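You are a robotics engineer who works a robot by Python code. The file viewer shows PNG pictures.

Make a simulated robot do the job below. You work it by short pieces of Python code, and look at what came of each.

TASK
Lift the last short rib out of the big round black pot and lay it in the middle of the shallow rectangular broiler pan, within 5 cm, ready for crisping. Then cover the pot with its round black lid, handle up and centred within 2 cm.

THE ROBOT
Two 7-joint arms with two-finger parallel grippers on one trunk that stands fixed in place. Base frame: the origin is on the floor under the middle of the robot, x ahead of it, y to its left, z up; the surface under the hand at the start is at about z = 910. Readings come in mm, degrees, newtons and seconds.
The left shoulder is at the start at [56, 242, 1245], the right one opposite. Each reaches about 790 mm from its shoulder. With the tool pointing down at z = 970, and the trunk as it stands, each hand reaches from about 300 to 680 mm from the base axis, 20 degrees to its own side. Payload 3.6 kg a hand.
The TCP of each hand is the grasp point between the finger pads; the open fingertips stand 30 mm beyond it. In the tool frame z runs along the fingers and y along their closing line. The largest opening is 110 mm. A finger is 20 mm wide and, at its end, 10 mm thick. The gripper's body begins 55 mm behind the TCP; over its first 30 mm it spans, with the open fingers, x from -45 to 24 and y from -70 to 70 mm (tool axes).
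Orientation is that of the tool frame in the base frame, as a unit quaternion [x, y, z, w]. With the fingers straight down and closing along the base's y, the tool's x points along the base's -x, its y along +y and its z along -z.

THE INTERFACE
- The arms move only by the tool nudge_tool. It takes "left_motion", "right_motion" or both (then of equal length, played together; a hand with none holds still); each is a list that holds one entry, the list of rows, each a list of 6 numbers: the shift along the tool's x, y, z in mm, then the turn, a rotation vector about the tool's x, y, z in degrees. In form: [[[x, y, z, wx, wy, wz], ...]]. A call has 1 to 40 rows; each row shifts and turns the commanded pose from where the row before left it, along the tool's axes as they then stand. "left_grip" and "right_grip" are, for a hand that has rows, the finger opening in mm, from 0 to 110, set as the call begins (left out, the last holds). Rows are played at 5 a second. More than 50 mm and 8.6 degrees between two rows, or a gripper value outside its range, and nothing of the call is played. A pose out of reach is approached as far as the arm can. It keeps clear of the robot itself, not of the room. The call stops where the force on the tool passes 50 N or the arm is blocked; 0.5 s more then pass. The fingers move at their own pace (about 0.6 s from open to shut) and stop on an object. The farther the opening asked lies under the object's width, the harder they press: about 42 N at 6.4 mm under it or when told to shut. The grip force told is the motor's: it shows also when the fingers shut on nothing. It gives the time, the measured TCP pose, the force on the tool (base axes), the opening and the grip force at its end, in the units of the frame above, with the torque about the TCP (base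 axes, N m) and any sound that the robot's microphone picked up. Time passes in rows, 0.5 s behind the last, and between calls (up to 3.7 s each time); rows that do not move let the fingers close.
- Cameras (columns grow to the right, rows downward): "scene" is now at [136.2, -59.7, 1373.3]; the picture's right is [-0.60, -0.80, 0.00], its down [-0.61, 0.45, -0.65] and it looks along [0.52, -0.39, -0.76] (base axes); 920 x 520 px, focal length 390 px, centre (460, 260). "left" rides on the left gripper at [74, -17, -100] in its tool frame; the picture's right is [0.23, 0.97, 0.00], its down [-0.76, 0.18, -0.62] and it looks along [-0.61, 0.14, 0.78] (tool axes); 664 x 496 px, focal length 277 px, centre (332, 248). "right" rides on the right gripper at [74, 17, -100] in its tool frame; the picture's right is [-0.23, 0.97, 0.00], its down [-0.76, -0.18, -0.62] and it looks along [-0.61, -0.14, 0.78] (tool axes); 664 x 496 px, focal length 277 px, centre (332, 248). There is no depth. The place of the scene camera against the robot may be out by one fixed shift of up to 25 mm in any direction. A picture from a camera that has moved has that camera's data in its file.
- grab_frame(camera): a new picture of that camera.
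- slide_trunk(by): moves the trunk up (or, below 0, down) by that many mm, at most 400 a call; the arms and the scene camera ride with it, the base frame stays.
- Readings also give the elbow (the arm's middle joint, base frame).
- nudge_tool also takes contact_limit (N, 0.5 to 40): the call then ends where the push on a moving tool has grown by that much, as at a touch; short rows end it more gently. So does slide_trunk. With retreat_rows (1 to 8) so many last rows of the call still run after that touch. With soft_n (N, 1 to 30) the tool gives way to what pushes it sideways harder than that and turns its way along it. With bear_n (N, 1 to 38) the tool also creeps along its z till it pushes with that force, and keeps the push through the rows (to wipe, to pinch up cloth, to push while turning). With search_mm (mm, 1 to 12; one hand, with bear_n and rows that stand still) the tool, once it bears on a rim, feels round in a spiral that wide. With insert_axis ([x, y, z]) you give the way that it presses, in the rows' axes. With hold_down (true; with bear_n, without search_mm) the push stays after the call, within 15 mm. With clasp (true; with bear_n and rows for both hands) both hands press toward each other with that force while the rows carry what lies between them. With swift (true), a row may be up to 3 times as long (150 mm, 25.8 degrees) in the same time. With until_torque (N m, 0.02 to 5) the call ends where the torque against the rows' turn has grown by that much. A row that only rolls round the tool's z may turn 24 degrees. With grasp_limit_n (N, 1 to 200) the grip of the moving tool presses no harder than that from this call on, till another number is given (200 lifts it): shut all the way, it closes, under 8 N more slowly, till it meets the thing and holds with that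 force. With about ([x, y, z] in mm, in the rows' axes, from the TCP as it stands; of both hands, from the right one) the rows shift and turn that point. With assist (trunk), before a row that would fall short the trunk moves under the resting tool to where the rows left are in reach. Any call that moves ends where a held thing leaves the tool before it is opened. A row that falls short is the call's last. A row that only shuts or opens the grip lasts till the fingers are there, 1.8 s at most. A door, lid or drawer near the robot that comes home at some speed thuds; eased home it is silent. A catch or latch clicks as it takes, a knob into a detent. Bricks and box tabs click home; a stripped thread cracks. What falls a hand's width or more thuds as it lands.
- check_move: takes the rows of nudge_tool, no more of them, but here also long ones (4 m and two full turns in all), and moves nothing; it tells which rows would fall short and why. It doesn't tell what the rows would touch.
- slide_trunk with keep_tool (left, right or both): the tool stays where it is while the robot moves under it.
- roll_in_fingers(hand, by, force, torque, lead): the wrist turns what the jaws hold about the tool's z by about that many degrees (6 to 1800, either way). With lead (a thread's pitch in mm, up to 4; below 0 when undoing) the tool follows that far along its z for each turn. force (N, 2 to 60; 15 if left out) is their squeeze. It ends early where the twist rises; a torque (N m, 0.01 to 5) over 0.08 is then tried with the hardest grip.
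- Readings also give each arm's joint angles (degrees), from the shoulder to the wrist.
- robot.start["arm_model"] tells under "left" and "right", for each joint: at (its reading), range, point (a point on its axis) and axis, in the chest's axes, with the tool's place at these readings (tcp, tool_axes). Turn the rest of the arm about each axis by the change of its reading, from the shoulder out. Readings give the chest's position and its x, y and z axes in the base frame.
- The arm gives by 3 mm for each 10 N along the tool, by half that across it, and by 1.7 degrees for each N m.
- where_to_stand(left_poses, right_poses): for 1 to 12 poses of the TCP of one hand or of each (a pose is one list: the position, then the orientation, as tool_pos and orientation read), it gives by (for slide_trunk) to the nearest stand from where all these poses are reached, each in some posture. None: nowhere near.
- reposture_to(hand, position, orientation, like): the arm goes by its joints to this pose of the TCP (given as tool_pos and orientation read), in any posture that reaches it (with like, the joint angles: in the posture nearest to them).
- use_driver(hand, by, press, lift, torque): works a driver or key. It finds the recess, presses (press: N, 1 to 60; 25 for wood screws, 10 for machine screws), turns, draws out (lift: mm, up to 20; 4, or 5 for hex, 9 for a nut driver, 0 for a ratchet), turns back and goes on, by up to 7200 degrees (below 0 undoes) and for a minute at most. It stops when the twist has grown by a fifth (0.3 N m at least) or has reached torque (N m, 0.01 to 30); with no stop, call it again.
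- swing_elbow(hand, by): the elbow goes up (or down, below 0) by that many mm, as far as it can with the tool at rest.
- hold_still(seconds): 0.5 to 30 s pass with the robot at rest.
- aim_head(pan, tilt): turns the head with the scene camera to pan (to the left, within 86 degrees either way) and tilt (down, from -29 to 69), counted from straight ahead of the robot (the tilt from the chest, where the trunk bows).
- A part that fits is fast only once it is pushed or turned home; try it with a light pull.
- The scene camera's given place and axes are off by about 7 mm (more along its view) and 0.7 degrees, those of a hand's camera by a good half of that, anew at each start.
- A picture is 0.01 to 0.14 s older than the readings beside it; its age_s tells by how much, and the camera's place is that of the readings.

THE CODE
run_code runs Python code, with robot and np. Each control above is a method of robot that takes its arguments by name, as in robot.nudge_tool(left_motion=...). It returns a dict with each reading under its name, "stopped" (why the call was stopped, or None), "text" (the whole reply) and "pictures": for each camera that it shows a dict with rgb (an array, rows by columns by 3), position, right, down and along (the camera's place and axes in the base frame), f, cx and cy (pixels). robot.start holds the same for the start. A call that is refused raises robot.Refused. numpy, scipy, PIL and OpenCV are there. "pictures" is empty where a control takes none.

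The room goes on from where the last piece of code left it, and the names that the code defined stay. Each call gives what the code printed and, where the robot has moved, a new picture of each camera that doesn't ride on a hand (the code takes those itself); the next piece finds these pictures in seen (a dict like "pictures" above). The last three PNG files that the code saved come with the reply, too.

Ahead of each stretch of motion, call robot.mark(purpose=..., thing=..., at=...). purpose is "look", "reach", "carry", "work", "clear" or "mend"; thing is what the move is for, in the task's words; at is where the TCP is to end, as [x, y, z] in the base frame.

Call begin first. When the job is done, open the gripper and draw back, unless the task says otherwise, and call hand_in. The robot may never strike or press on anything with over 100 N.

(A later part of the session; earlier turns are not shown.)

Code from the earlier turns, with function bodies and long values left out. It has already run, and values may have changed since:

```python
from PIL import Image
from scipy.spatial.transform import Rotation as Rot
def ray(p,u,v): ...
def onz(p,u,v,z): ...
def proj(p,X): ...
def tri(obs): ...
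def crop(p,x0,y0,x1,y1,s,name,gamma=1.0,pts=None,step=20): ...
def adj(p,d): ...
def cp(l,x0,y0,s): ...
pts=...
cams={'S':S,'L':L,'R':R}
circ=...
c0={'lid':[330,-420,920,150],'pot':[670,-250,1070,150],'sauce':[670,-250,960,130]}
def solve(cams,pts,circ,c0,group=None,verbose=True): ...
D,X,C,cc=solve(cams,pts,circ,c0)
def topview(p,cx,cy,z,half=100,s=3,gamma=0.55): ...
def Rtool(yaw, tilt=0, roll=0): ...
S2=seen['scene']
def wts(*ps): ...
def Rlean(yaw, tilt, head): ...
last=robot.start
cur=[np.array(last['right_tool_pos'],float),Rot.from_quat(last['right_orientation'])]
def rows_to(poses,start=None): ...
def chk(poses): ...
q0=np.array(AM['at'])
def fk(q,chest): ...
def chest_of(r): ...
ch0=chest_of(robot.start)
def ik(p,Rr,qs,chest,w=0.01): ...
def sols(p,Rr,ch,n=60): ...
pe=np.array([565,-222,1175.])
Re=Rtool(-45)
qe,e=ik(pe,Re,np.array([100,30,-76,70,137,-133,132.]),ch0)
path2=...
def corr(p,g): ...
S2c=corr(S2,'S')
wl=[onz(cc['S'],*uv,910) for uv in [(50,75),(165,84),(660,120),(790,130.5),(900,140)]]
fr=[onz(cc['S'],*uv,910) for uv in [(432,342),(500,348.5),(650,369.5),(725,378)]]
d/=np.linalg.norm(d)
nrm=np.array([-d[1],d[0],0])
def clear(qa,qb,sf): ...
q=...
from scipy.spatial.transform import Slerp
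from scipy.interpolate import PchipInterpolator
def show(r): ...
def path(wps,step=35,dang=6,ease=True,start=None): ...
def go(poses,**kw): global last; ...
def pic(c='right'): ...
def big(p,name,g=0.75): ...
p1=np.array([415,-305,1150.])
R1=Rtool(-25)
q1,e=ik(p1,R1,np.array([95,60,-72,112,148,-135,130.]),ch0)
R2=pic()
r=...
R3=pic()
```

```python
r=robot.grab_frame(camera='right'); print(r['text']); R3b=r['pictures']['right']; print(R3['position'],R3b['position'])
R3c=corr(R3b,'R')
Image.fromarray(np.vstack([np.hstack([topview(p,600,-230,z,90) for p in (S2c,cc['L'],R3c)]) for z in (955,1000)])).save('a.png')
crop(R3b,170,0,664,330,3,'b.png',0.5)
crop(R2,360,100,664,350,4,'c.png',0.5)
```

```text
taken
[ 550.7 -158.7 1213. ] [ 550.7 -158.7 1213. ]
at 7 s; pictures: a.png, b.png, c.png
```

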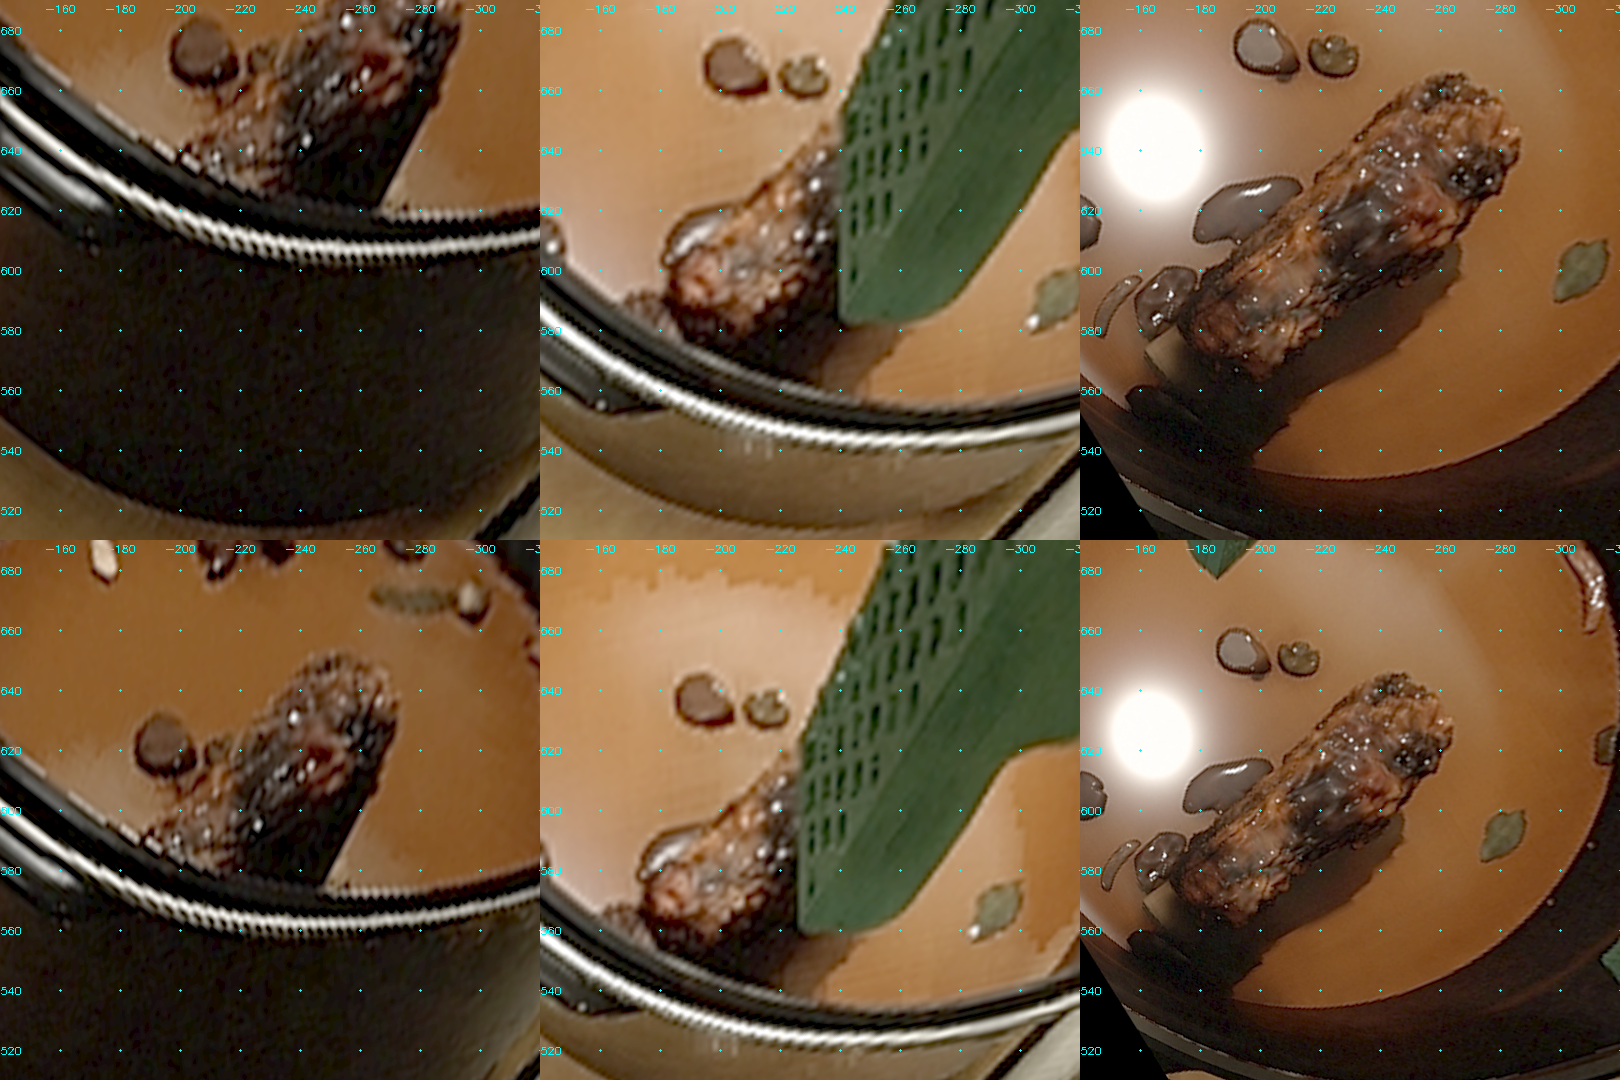

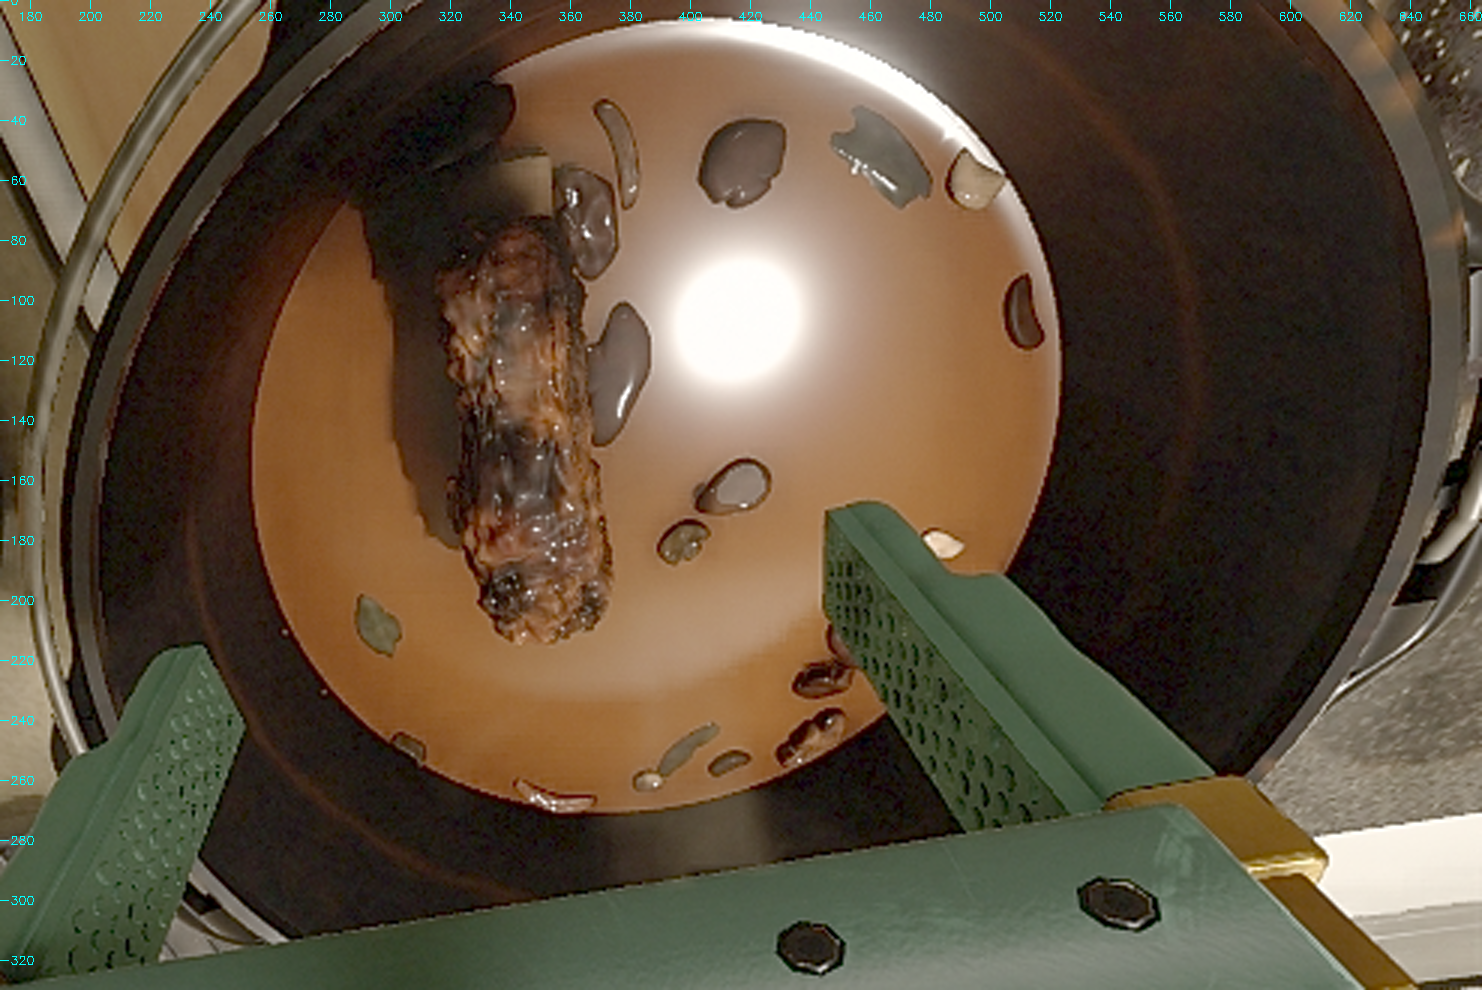

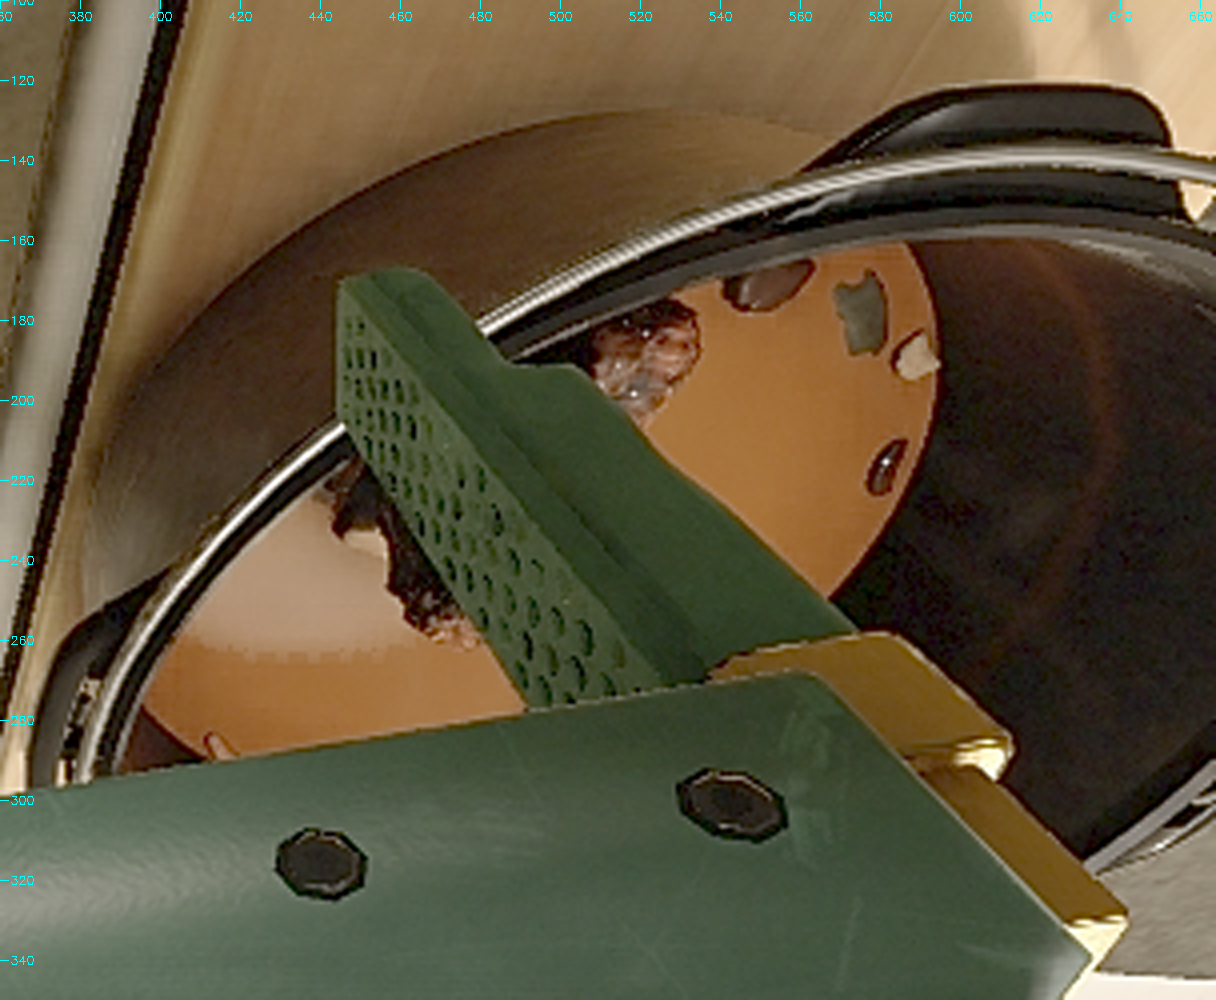

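```python
c3=lambda *l: cp(l,170,0,3); c2=lambda *l: cp(l,360,100,4); cs2=lambda *l: cp(l,200,240,5)
cams.update(R2=R2,R3=R3b,S2=S2); group={'S':'S','L':'L','R':'R','R2':'R','R3':'R','S2':'S'}
pts['fleck'].update(R3=c3((943,543))[0],S2=cs2((497,483))[0]); pts['fleck2'].update(R3=c3((650,781))[0],S2=cs2((872,362))[0])
pts['leaf']={'R3':c3((378,623))[0],'L':(182.2,169)}
pts['gol']={'R3':c3((684,541))[0],'L':(229.2,211.8)}
pts['olive']={'R3':c3((737,486))[0],'L':(240.5,215.3),'S':(337,188.6),'S2':cs2((638,570))[0]}
pts['bean']={'R3':c3((1023,313))[0],'L':(279,236.5),'R2':c2((886,467))[0]}
pts['pale']={'R3':c3((975,179))[0],'L':(287,222.7),'R2':c2((916,357))[0]}
pts['pRN']['R2']=(96,269.8); pts['pLN']['R2']=(341.5,288.5)
circ['pot']+= [('R3',c3((100,540),(107,420),(140,300),(200,190),(290,90),(390,10),(1430,350),(1410,220),(1360,90),(1305,5),(1422,480),(1385,600),(1320,700),(1245,775)),-5),
 ('R2',c2((1000,237),(900,241),(800,257),(700,283),(600,322),(350,460),(270,530),(200,610),(150,690)),-5)]
circ['sauce']+=[('R3',c3((252,480),(265,350),(300,260),(345,205),(275,620),(330,700),(430,772),(620,813),(760,793),(890,715),(1010,570),(1050,470),(1062,360),(1040,230),(970,115),(860,42),(720,18),(600,35),(500,76)),0),('R2',c2((905,245),(935,330),(938,400),(915,470),(870,545),(825,597)),0)]
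circ['lid']+=[('R2',cp([(64,0),(75,90),(115,200),(190,305),(290,385),(390,423),(480,430),(570,405),(640,345),(680,260),(690,170),(680,80),(652,0)],0,0,2),0),
 ('R3',cp([(145,0),(220,80),(290,190),(335,300),(338,370),(305,445),(240,483),(170,490),(80,476),(0,448)],0,0,2),0)]
D,X,C,cc=solve(cams,pts,circ,c0,group)
print('pan centre',np.mean([X[k] for k in('pLN','pLF','pRN','pRF')],0))
print('red',tri([(cc['S'],370,174.5),(cc['R'],461,254),(cc['R3'],*c3((497,535))[0]),(cc['S2'],*cs2((812,503))[0])]))
print('black',tri([(cc['S'],374.5,167.5),(cc['R3'],*c3((502,592))[0]),(cc['R'],449,261)]))
print('grey',tri([(cc['L'],240.5,186),(cc['R3'],*c3((510,310))[0]),(cc['R2'],*c2((640,395))[0])]))
print('nearred',tri([(cc['L'],248.5,186),(cc['R3'],*c3((520,250))[0]),(cc['R2'],*c2((675,340))[0])]))
for z in (955,962): print('bone corner',onz(cc['R3'],*c3((550,155))[0],z),'far',onz(cc['R2'],*c2((337,535))[0],z))
print('handle far',tri([(cc['S'],583.2,232),(cc['R'],305.5,113),(cc['R2'],184,150)]))
print('handle near',tri([(cc['S'],579,280),(cc['R'],351,44),(cc['R2'],175,46)]))
Image.fromarray(np.hstack([topview(cc['R3'],600,-220,z,80,4) for z in (975,1000)])).save('a.png')
crop(R2,130,10,250,180,6,'b.png',0.45,step=10)
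```

```text
rms 0.893113666908362
L [ 3.3  2.5 -4.3] [0.05, 0.11, 0.18]
R [-0.8  0.3 -0.2] [0.13, 0.11, 0.18]
S [ 0.9  4.6 -2.5] [-0.35, 0.11, -0.09]
pLN [ 625.5 -450.2  939.9] [array([0.2, 0.2]), array([0.1, 0.1]), array([ 0.2, -0.1]), array([0.1, 0.3])]
pLF [ 741.2 -564.9  936. ] [array([-0.2,  0.1]), array([-0.2, -0. ])]
pRN [ 358.9 -717.7  938.7] [array([-0.2,  0.2]), array([-0. ,  0.1]), array([-0.2,  0.1])]
pRF [ 472.7 -831.8  936.4] [array([0.2, 0.1]), array([0.1, 0.1])]
fleck [ 752.7 -181.   941.5] [array([-0.3, -0.2]), array([-0. ,  0.1]), array([-0.2,  0.1]), array([-0.2,  0.4])]
fleck2 [ 733.9 -320.5  942.6] [array([ 0.1, -0.2]), array([-0.2,  0.8]), array([-0.2, -0.3]), array([-0.3,  0.2])]
dot [640.7  75.3 913.3] [array([0.3, 0. ]), array([0.3, 0.4]), array([ 0.1, -0. ])]
dot2 [624.2  90.9 913.7] [array([0.3, 0.1]), array([0.4, 0.1]), array([0.1, 0.2])]
leaf [ 600.4 -316.8  936.7] [array([-0. ,  0.3]), array([ 0.5, -0.2])]
gol [ 676.7 -229.   938.1] [array([-0.,  0.]), array([0., 0.])]
olive [ 675.9 -203.3  944.6] [array([-0.2,  0.1]), array([0.3, 0.2]), array([0.1, 0. ]), array([-0.2,  0. ])]
bean [ 714.4 -119.4  940. ] [array([0.2, 0.1]), array([-0.3, -0.6]), array([ 0.1, -0.2])]
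pale [ 673.6 -105.6  941.7] [array([-0. ,  0.1]), array([ 0.1, -0. ]), array([ 0.1, -0.1])]
lid [ 313.3 -398.   915.6  152.5]
pot [ 659.7 -232.2 1048.8  150.9]
sauce [ 662.2 -233.1  938.4  135.7]
pan centre [ 549.6 -641.2  937.8]
red (array([ 602.1, -238.3, 1003.9]), [array([ 0.1, -0.3]), array([-0.2,  0.7]), array([-1.3,  0.5]), array([-0.9,  1.1])])
black (array([ 615.8, -254. ,  999.9]), [array([0.8, 0.7]), array([0.8, 1.9]), array([ 1. , -0.1])])
grey (array([ 576.1, -191.7, 1003.9]), [array([0.2, 0.9]), array([-1.4,  2.4]), array([ 0.3, -2. ])])
nearred (array([ 572.7, -179.6,  999.1]), [array([ 0. , -0.6]), array([0.5, 1. ]), array([0.7, 0.1])])
bone corner [ 571.6 -161.9  955. ] far [ 613.8 -272.7  955. ]
bone corner [ 571.  -161.9  962. ] far [ 607.7 -272.3  962. ]
handle far (array([ 339.5, -430.3,  976.7]), [array([-0.6,  0.2]), array([-0. , -0.5]), array([-0.6,  0.7])])
handle near (array([ 285.2, -362.3,  974.9]), [array([-0.7, -0. ]), array([-0.7,  1.1]), array([-1.4, -2.1])])
at 7 s; pictures: a.png, b.png
```

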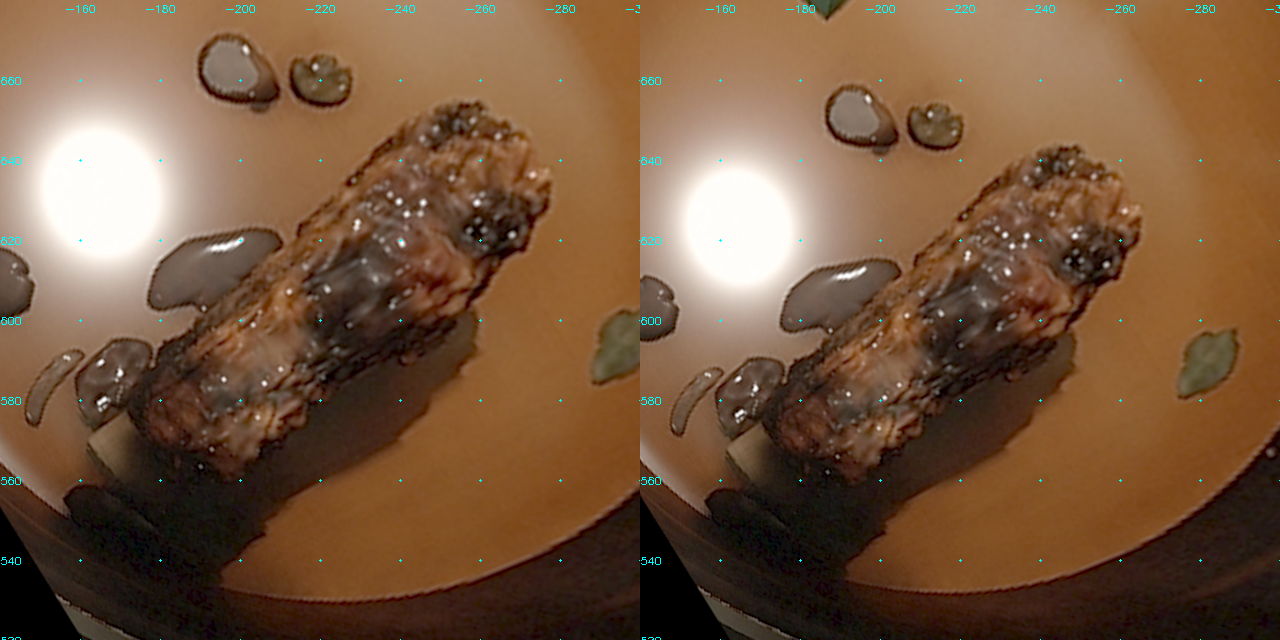

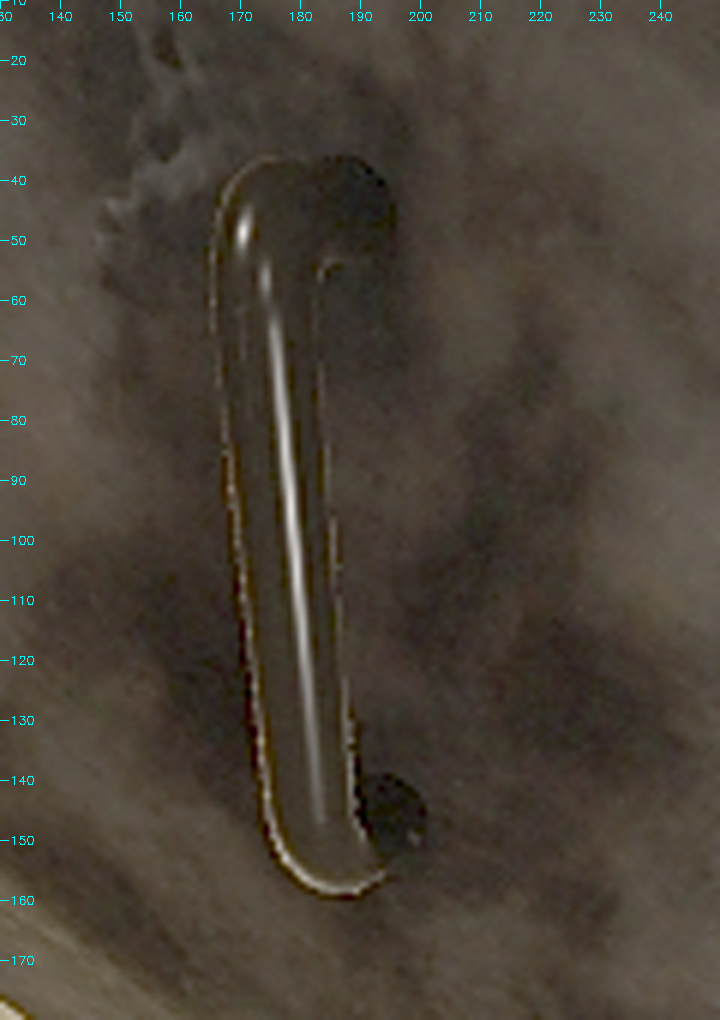

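```python
cur[:]=[np.array(last['right_tool_pos'],float),Rot.from_quat(last['right_orientation'])]
tp=np.array(robot.start['right_tool_pos']); tR=Rot.from_quat(robot.start['right_orientation'])
camc=tp+tR.apply([82,19,-112]); hull=[]
for uv in cp([(1003,508),(1105,518),(1213,425),(1165,325),(1070,312),(965,412)],440,0,4):
    o,dd=ray(cc['S2'],*uv); q=o+dd*((camc-o)@dd); hull.append(tR.inv().apply(q-tp))
print(np.array(hull))
print('check body corner',proj(cc['S2'],tp+tR.apply([[24,60,-55],[0,60,30],[0,-60,30]])),cp([(605,710),(455,1050),(740,920)],440,0,4))
for t in (0,4,6,8):
    print(t,chk([([600,-225,1135],Rtool(-49,t)),([575,-450,1125],Rtool(-40,t)),([550,-641,1010],Rtool(-25,t)),([550,-641,968],Rtool(-25,t))]))
```

```text
[[  69.3   26.  -101.4]
 [  83.6   20.3 -101.3]
 [  93.1   14.9 -116.7]
 [  82.4   17.4 -130.8]
 [  69.6   22.5 -132.1]
 [  59.8   28.3 -116.1]]
check body corner [[593.8 184.6]
 [556.1 265.9]
 [627.6 232. ]] [(591.25, 177.5), (553.75, 262.5), (625.0, 230.0)]
0 right hand would fall short: row 3, 4 (row 3: the arm is stretched; short by 76.0 mm and 5.0 degrees; the last pose is in reach with the trunk moved by -150.0 mm; with assist the robot looks for a place from which the rows are in reach)
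4 right hand would fall short: row 3, 4 (row 3: the arm is stretched; short by 43.0 mm and 3.0 degrees; the last pose is in reach with the trunk moved by -100.0 mm; with assist the robot looks for a place from which the rows are in reach)
6 right hand would fall short: row 3, 4 (row 3: the arm is stretched; short by 31.0 mm and 2.0 degrees; the last pose is in reach with the trunk moved by -100.0 mm; with assist the robot looks for a place from which the rows are in reach)
8 right hand would fall short: row 3, 4 (row 3: the arm is stretched; short by 19.0 mm and 1.0 degrees; the last pose is in reach with the trunk moved by -50.0 mm; with assist the robot looks for a place from which the rows are in reach)
at 7 s; pictures: scene
```

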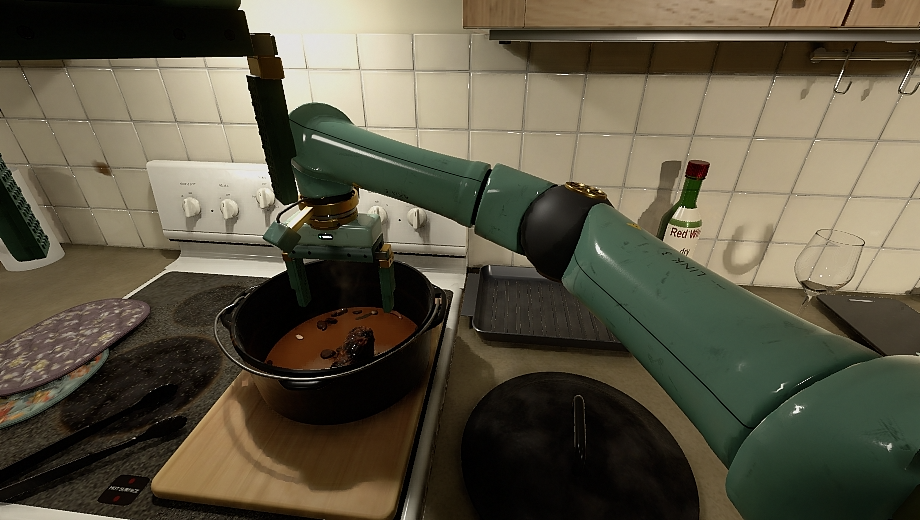

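```python
G=np.array([600,-221,988.]); RG=Rtool(-49,12)
potc=C['pot'][:2]
for n,v in {'bodyA':[24,-66,-55],'bodyB':[24,66,-55],'cam':[88,20,-97],'tipA':[10,-50,30]}.items():
    w=G+RG.apply(v); print(n,w,'r',np.linalg.norm(w[:2]-potc).round())
for tgt in ([550,-641],[545,-637],[540,-633]):
  for y in (-25,-35):
    print(tgt,y,chk([(G,RG),([608,-228,1135],RG),([575,-450,1125],Rtool(-40,12)),([*tgt,1010],Rtool(y,12)),([*tgt,962],Rtool(y,12))]))
```

```text
bodyA [ 527.3 -238.  1036.8] r 133.0
bodyB [ 626.9 -151.4 1036.8] r 87.0
cam [ 545.4 -127.7 1064.6] r 155.0
tipA [ 559.9 -251.1  956.6] r 102.0
[550, -641] -25 right hand would fall short: row 5 (row 5: the arm is stretched; short by 25.0 mm and 0.0 degrees; the last pose is in reach with the trunk moved by -50.0 mm; with assist the robot looks for a place from which the rows are in reach)
[550, -641] -35 right hand would fall short: row 5 (row 5: the arm is stretched; short by 13.0 mm and 0.0 degrees; the last pose is in reach with the trunk moved by -50.0 mm; with assist the robot looks for a place from which the rows are in reach)
[545, -637] -25 every row is in reach
[545, -637] -35 every row is in reach
[540, -633] -25 every row is in reach
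[540, -633] -35 every row is in reach
at 7 s; pictures: scene
```

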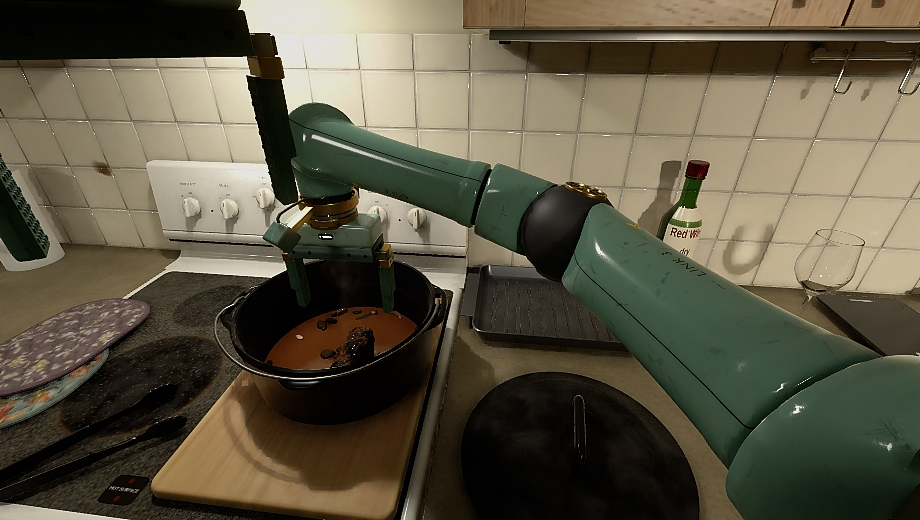

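```python
G=np.array([599.5,-220,988.])
robot.mark(purpose='reach',thing='short rib',at=G.tolist())
r=go(path([([599.5,-219,1025],RG)],step=25,dang=4),right_grip=72)
R4=pic(); R4c=corr(R4,'R'); big(R4,'a.png')
Image.fromarray(np.hstack([topview(p,600,-220,1000,80,4) for p in (cc['R3'],R4c)])).save('b.png')
L2=pic('left'); crop(L2,90,80,340,300,5,'c.png',0.7)
```

```text
{'stopped': None, 'time_s': 8.5, 'right_tool_pos': [598.9, -222.9, 1028.5], 'right_orientation': [0.415, 0.904, -0.044, 0.096], 'right_ft_force': [-0.2, 0.3, 1.2], 'right_ft_torque': [0.0, -0.01, 0.02], 'right_opening': 72.2, 'right_grip_force': 0.0, 'right_joint angles': [85.7, 28.3, -78.2, 71.8, 105.6, -115.3, 129.0], 'right_elbow': [341.9, -364.0, 1202.2], "right joints allow a turn about the tool's z of": [40.0, -300.0], 'chest position': [36.4, -0.5, 1246.4]}
at 8 s; pictures: scene, a.png, b.png, c.png
```

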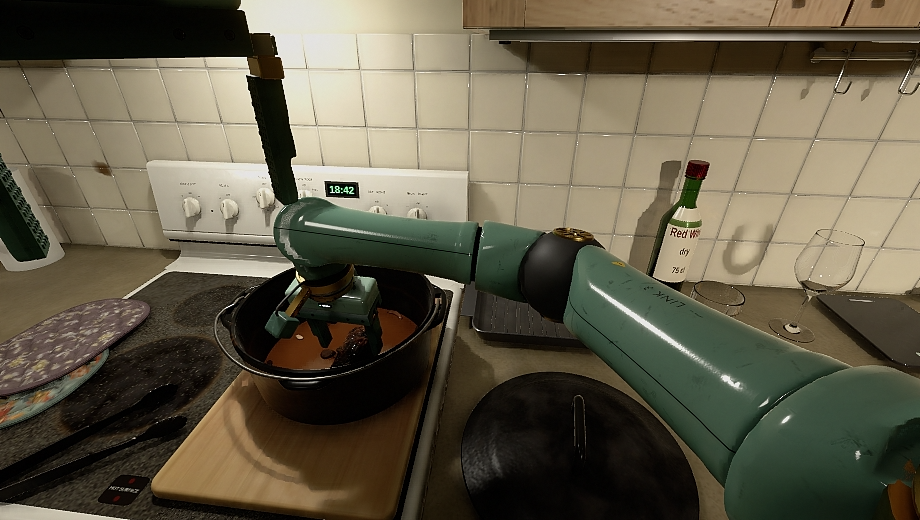

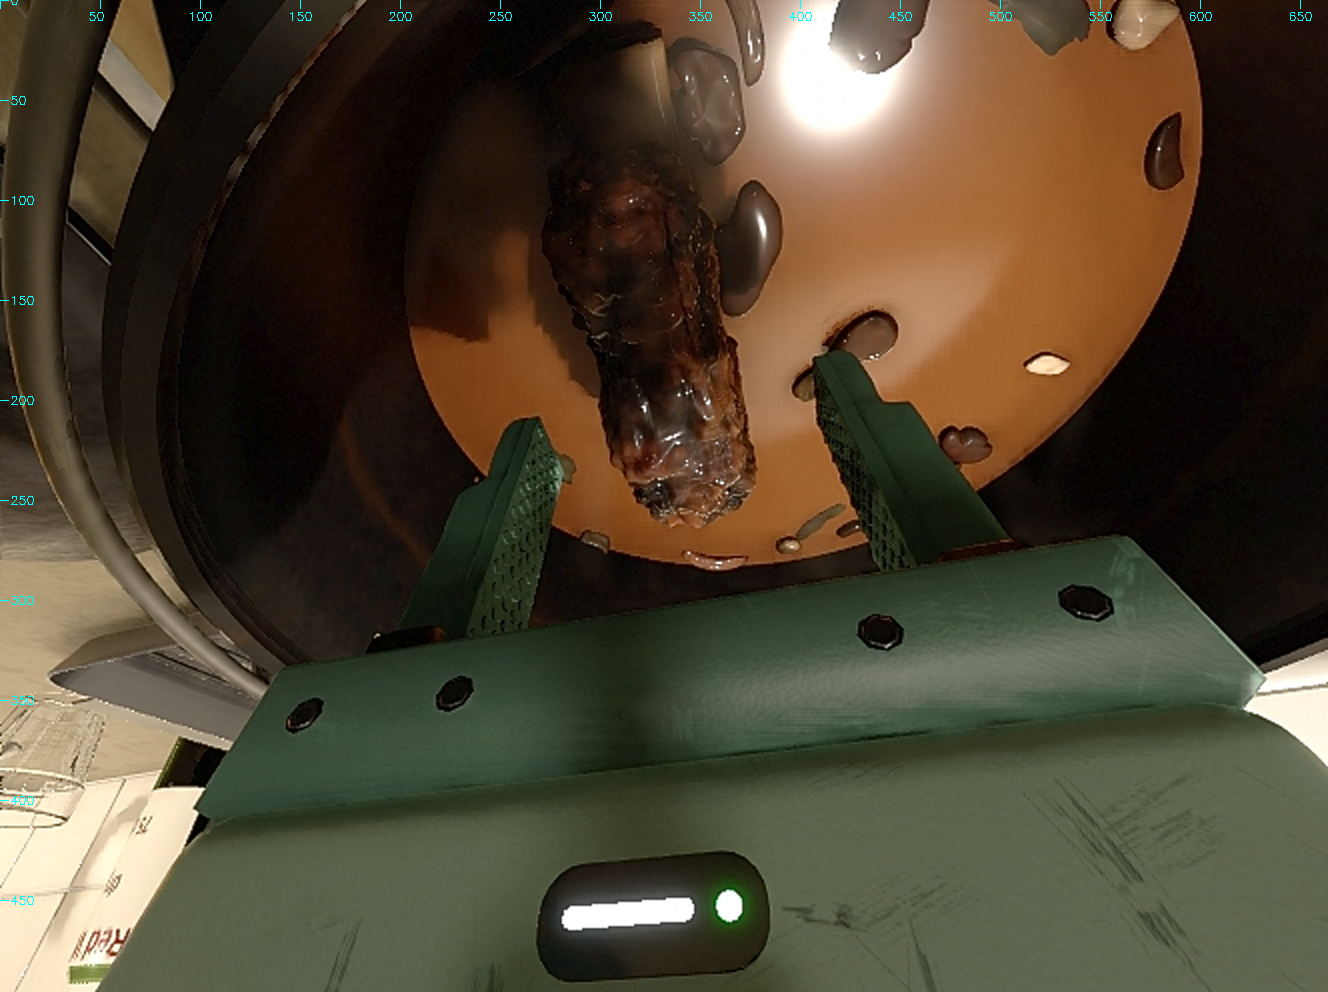

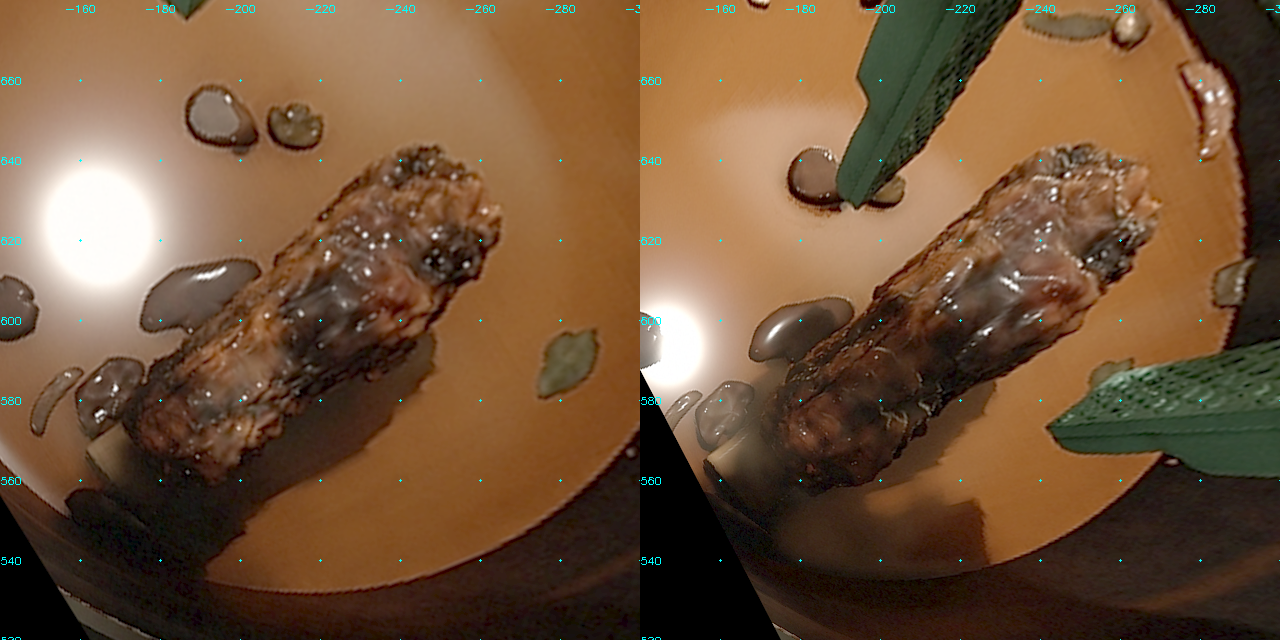

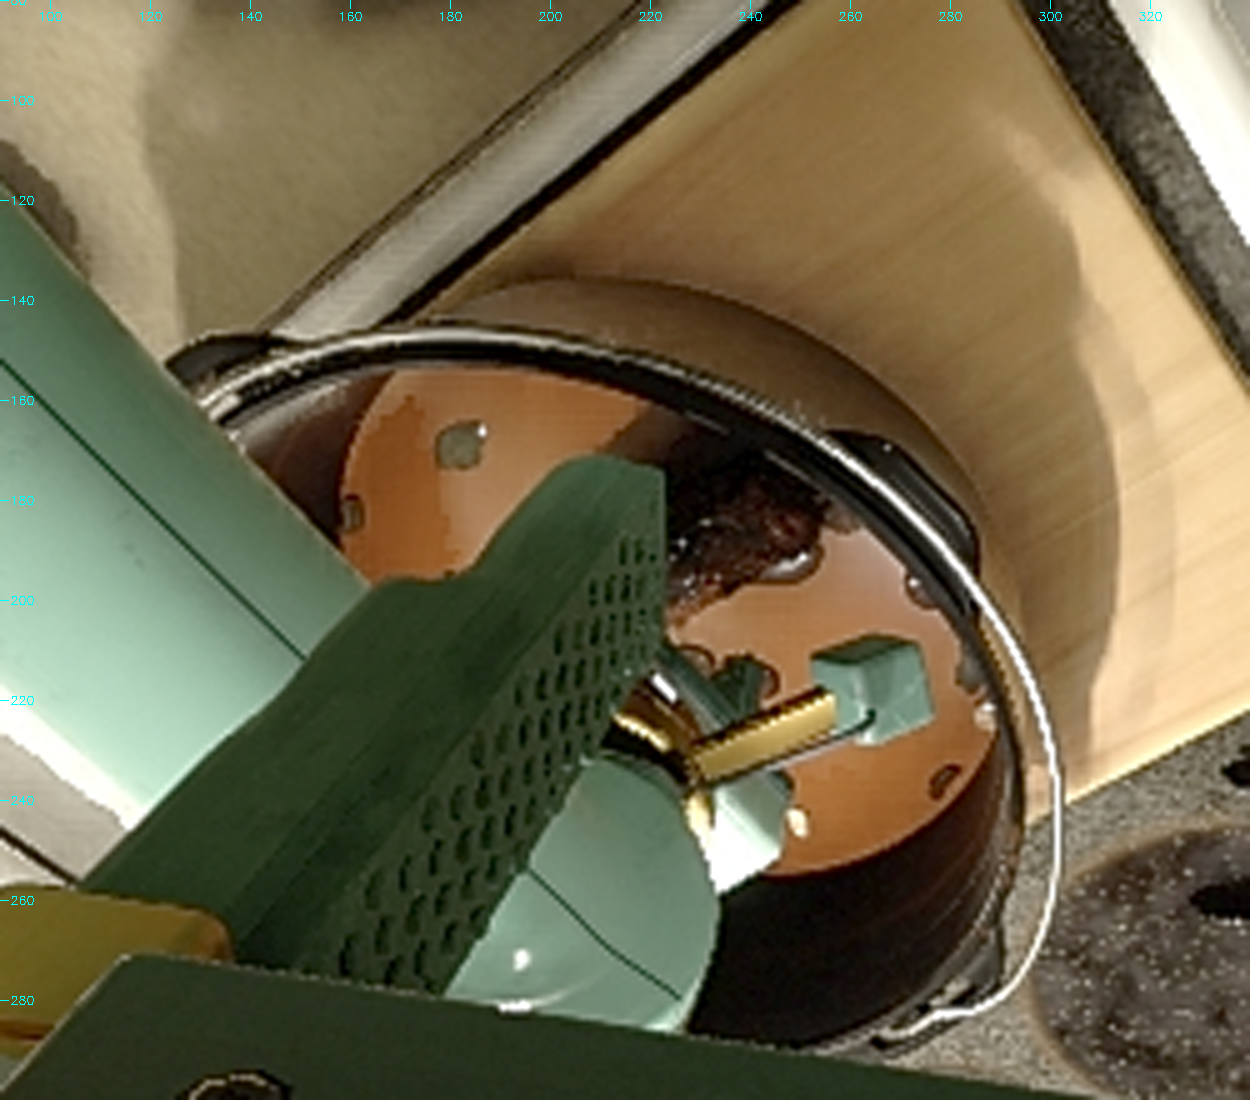

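```python
cur[0]=np.array([600.1,-222.4,1026.8])
G=np.array([600.5,-219.5,988.])
r=go(path([(G,RG)],step=14),contact_limit=5)
if not r['stopped']:
    r=go([(G,RG)]*4,right_grip=0,grasp_limit_n=16)
R5=pic(); big(R5,'a.png',0.6)
```

```text
{'stopped': None, 'time_s': 10.4, 'right_tool_pos': [599.7, -219.3, 989.4], 'right_orientation': [0.415, 0.904, -0.044, 0.096], 'right_ft_force': [1.0, -0.7, 0.9], 'right_ft_torque': [0.01, 0.01, -0.01], 'right_opening': 72.2, 'right_grip_force': 0.0, 'right_joint angles': [81.7, 27.2, -78.5, 70.1, 100.2, -110.3, 126.4], 'right_elbow': [339.3, -358.5, 1177.4], "right joints allow a turn about the tool's z of": [50.0, -300.0], 'chest position': [36.5, -0.6, 1246.4]}
{'stopped': None, 'time_s': 13.0, 'right_tool_pos': [599.9, -217.4, 989.3], 'right_orientation': [0.413, 0.905, -0.045, 0.093], 'right_ft_force': [-0.5, 0.3, -0.8], 'right_mean force': [-0.06, -0.22, 0.11], 'right_ft_torque': [-0.01, 0.01, 0.0], 'right_opening': 39.7, 'right_grip_force': 13.7, 'right_joint angles': [81.7, 26.9, -78.5, 69.6, 100.5, -110.5, 126.3], 'right_elbow': [338.6, -357.6, 1180.2], "right joints allow a turn about the tool's z of": [50.0, -300.0], 'chest position': [36.6, -0.7, 1246.4]}
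at 13 s; pictures: scene, a.png
```

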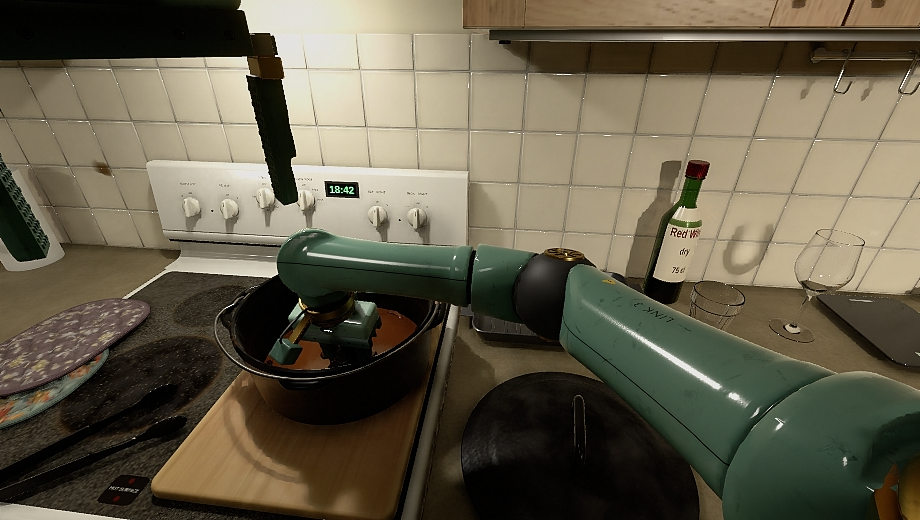

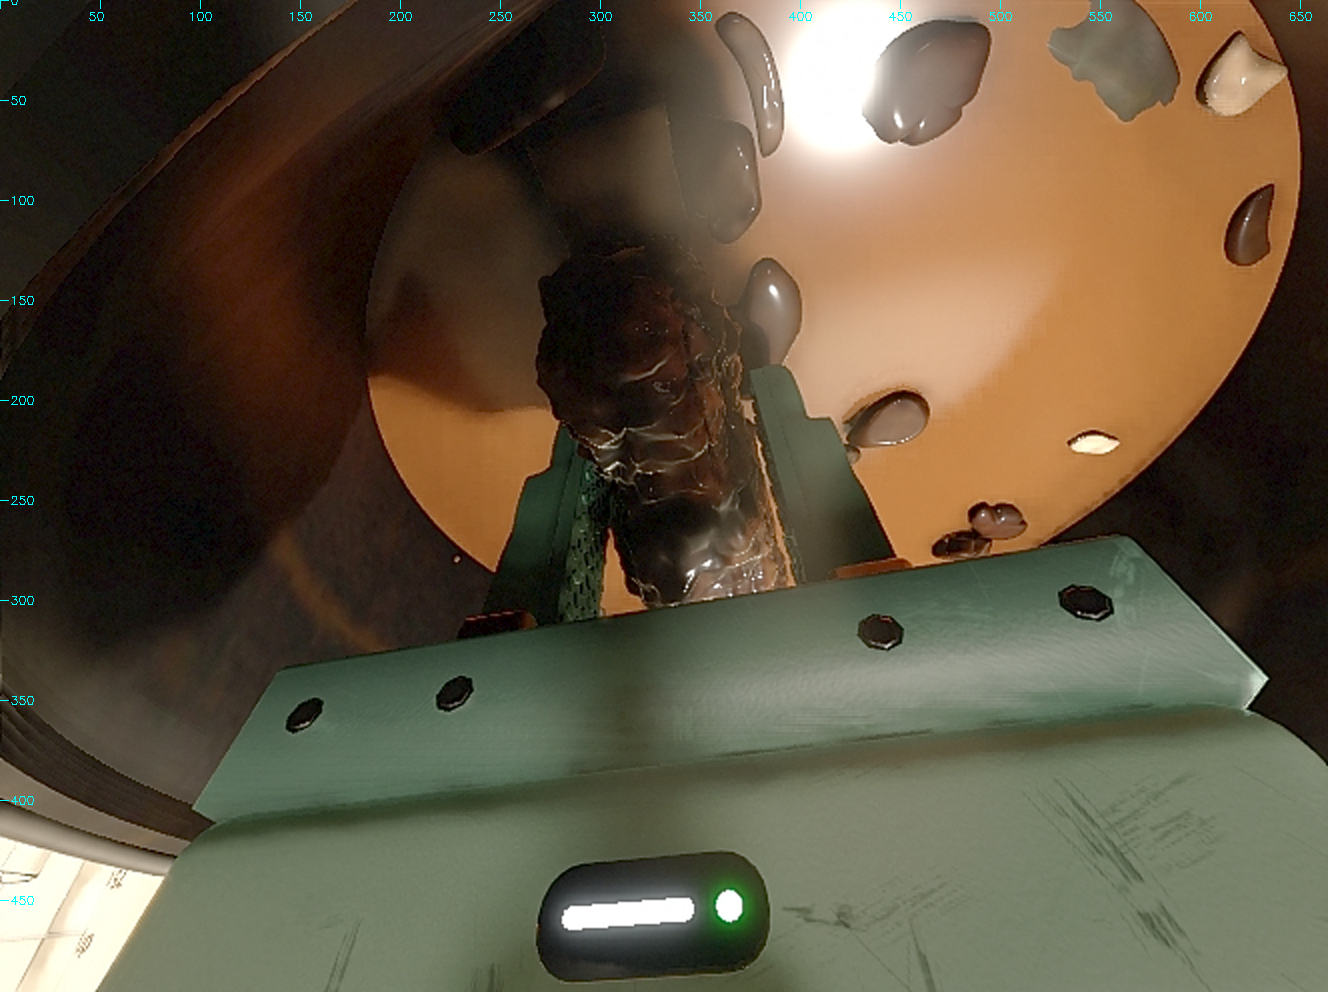

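```python
robot.mark(purpose='carry',thing='short rib',at=[543,-635,968])
up=np.array([614,-238,1135.])
r=go(path([([603,-223,1020],RG),(up,RG)],step=22)+[(up,RG)]*3)
R6=pic(); big(R6,'a.png',0.6); crop(pic('scene'),200,130,480,400,4,'b.png',0.55)
```

```text
{'stopped': None, 'time_s': 15.5, 'right_tool_pos': [613.1, -237.0, 1133.3], 'right_orientation': [0.413, 0.905, -0.045, 0.092], 'right_ft_force': [0.3, 0.0, -2.0], 'right_mean force': [-0.23, -0.21, -1.72], 'right_ft_torque': [0.01, 0.02, -0.03], 'right_opening': 39.7, 'right_grip_force': 13.0, 'right_joint angles': [97.6, 26.5, -77.8, 64.2, 119.0, -127.3, 129.3], 'right_elbow': [348.1, -352.2, 1259.2], "right joints allow a turn about the tool's z of": [50.0, -320.0], 'chest position': [36.7, -0.6, 1246.4]}
at 16 s; pictures: scene, a.png, b.png
```

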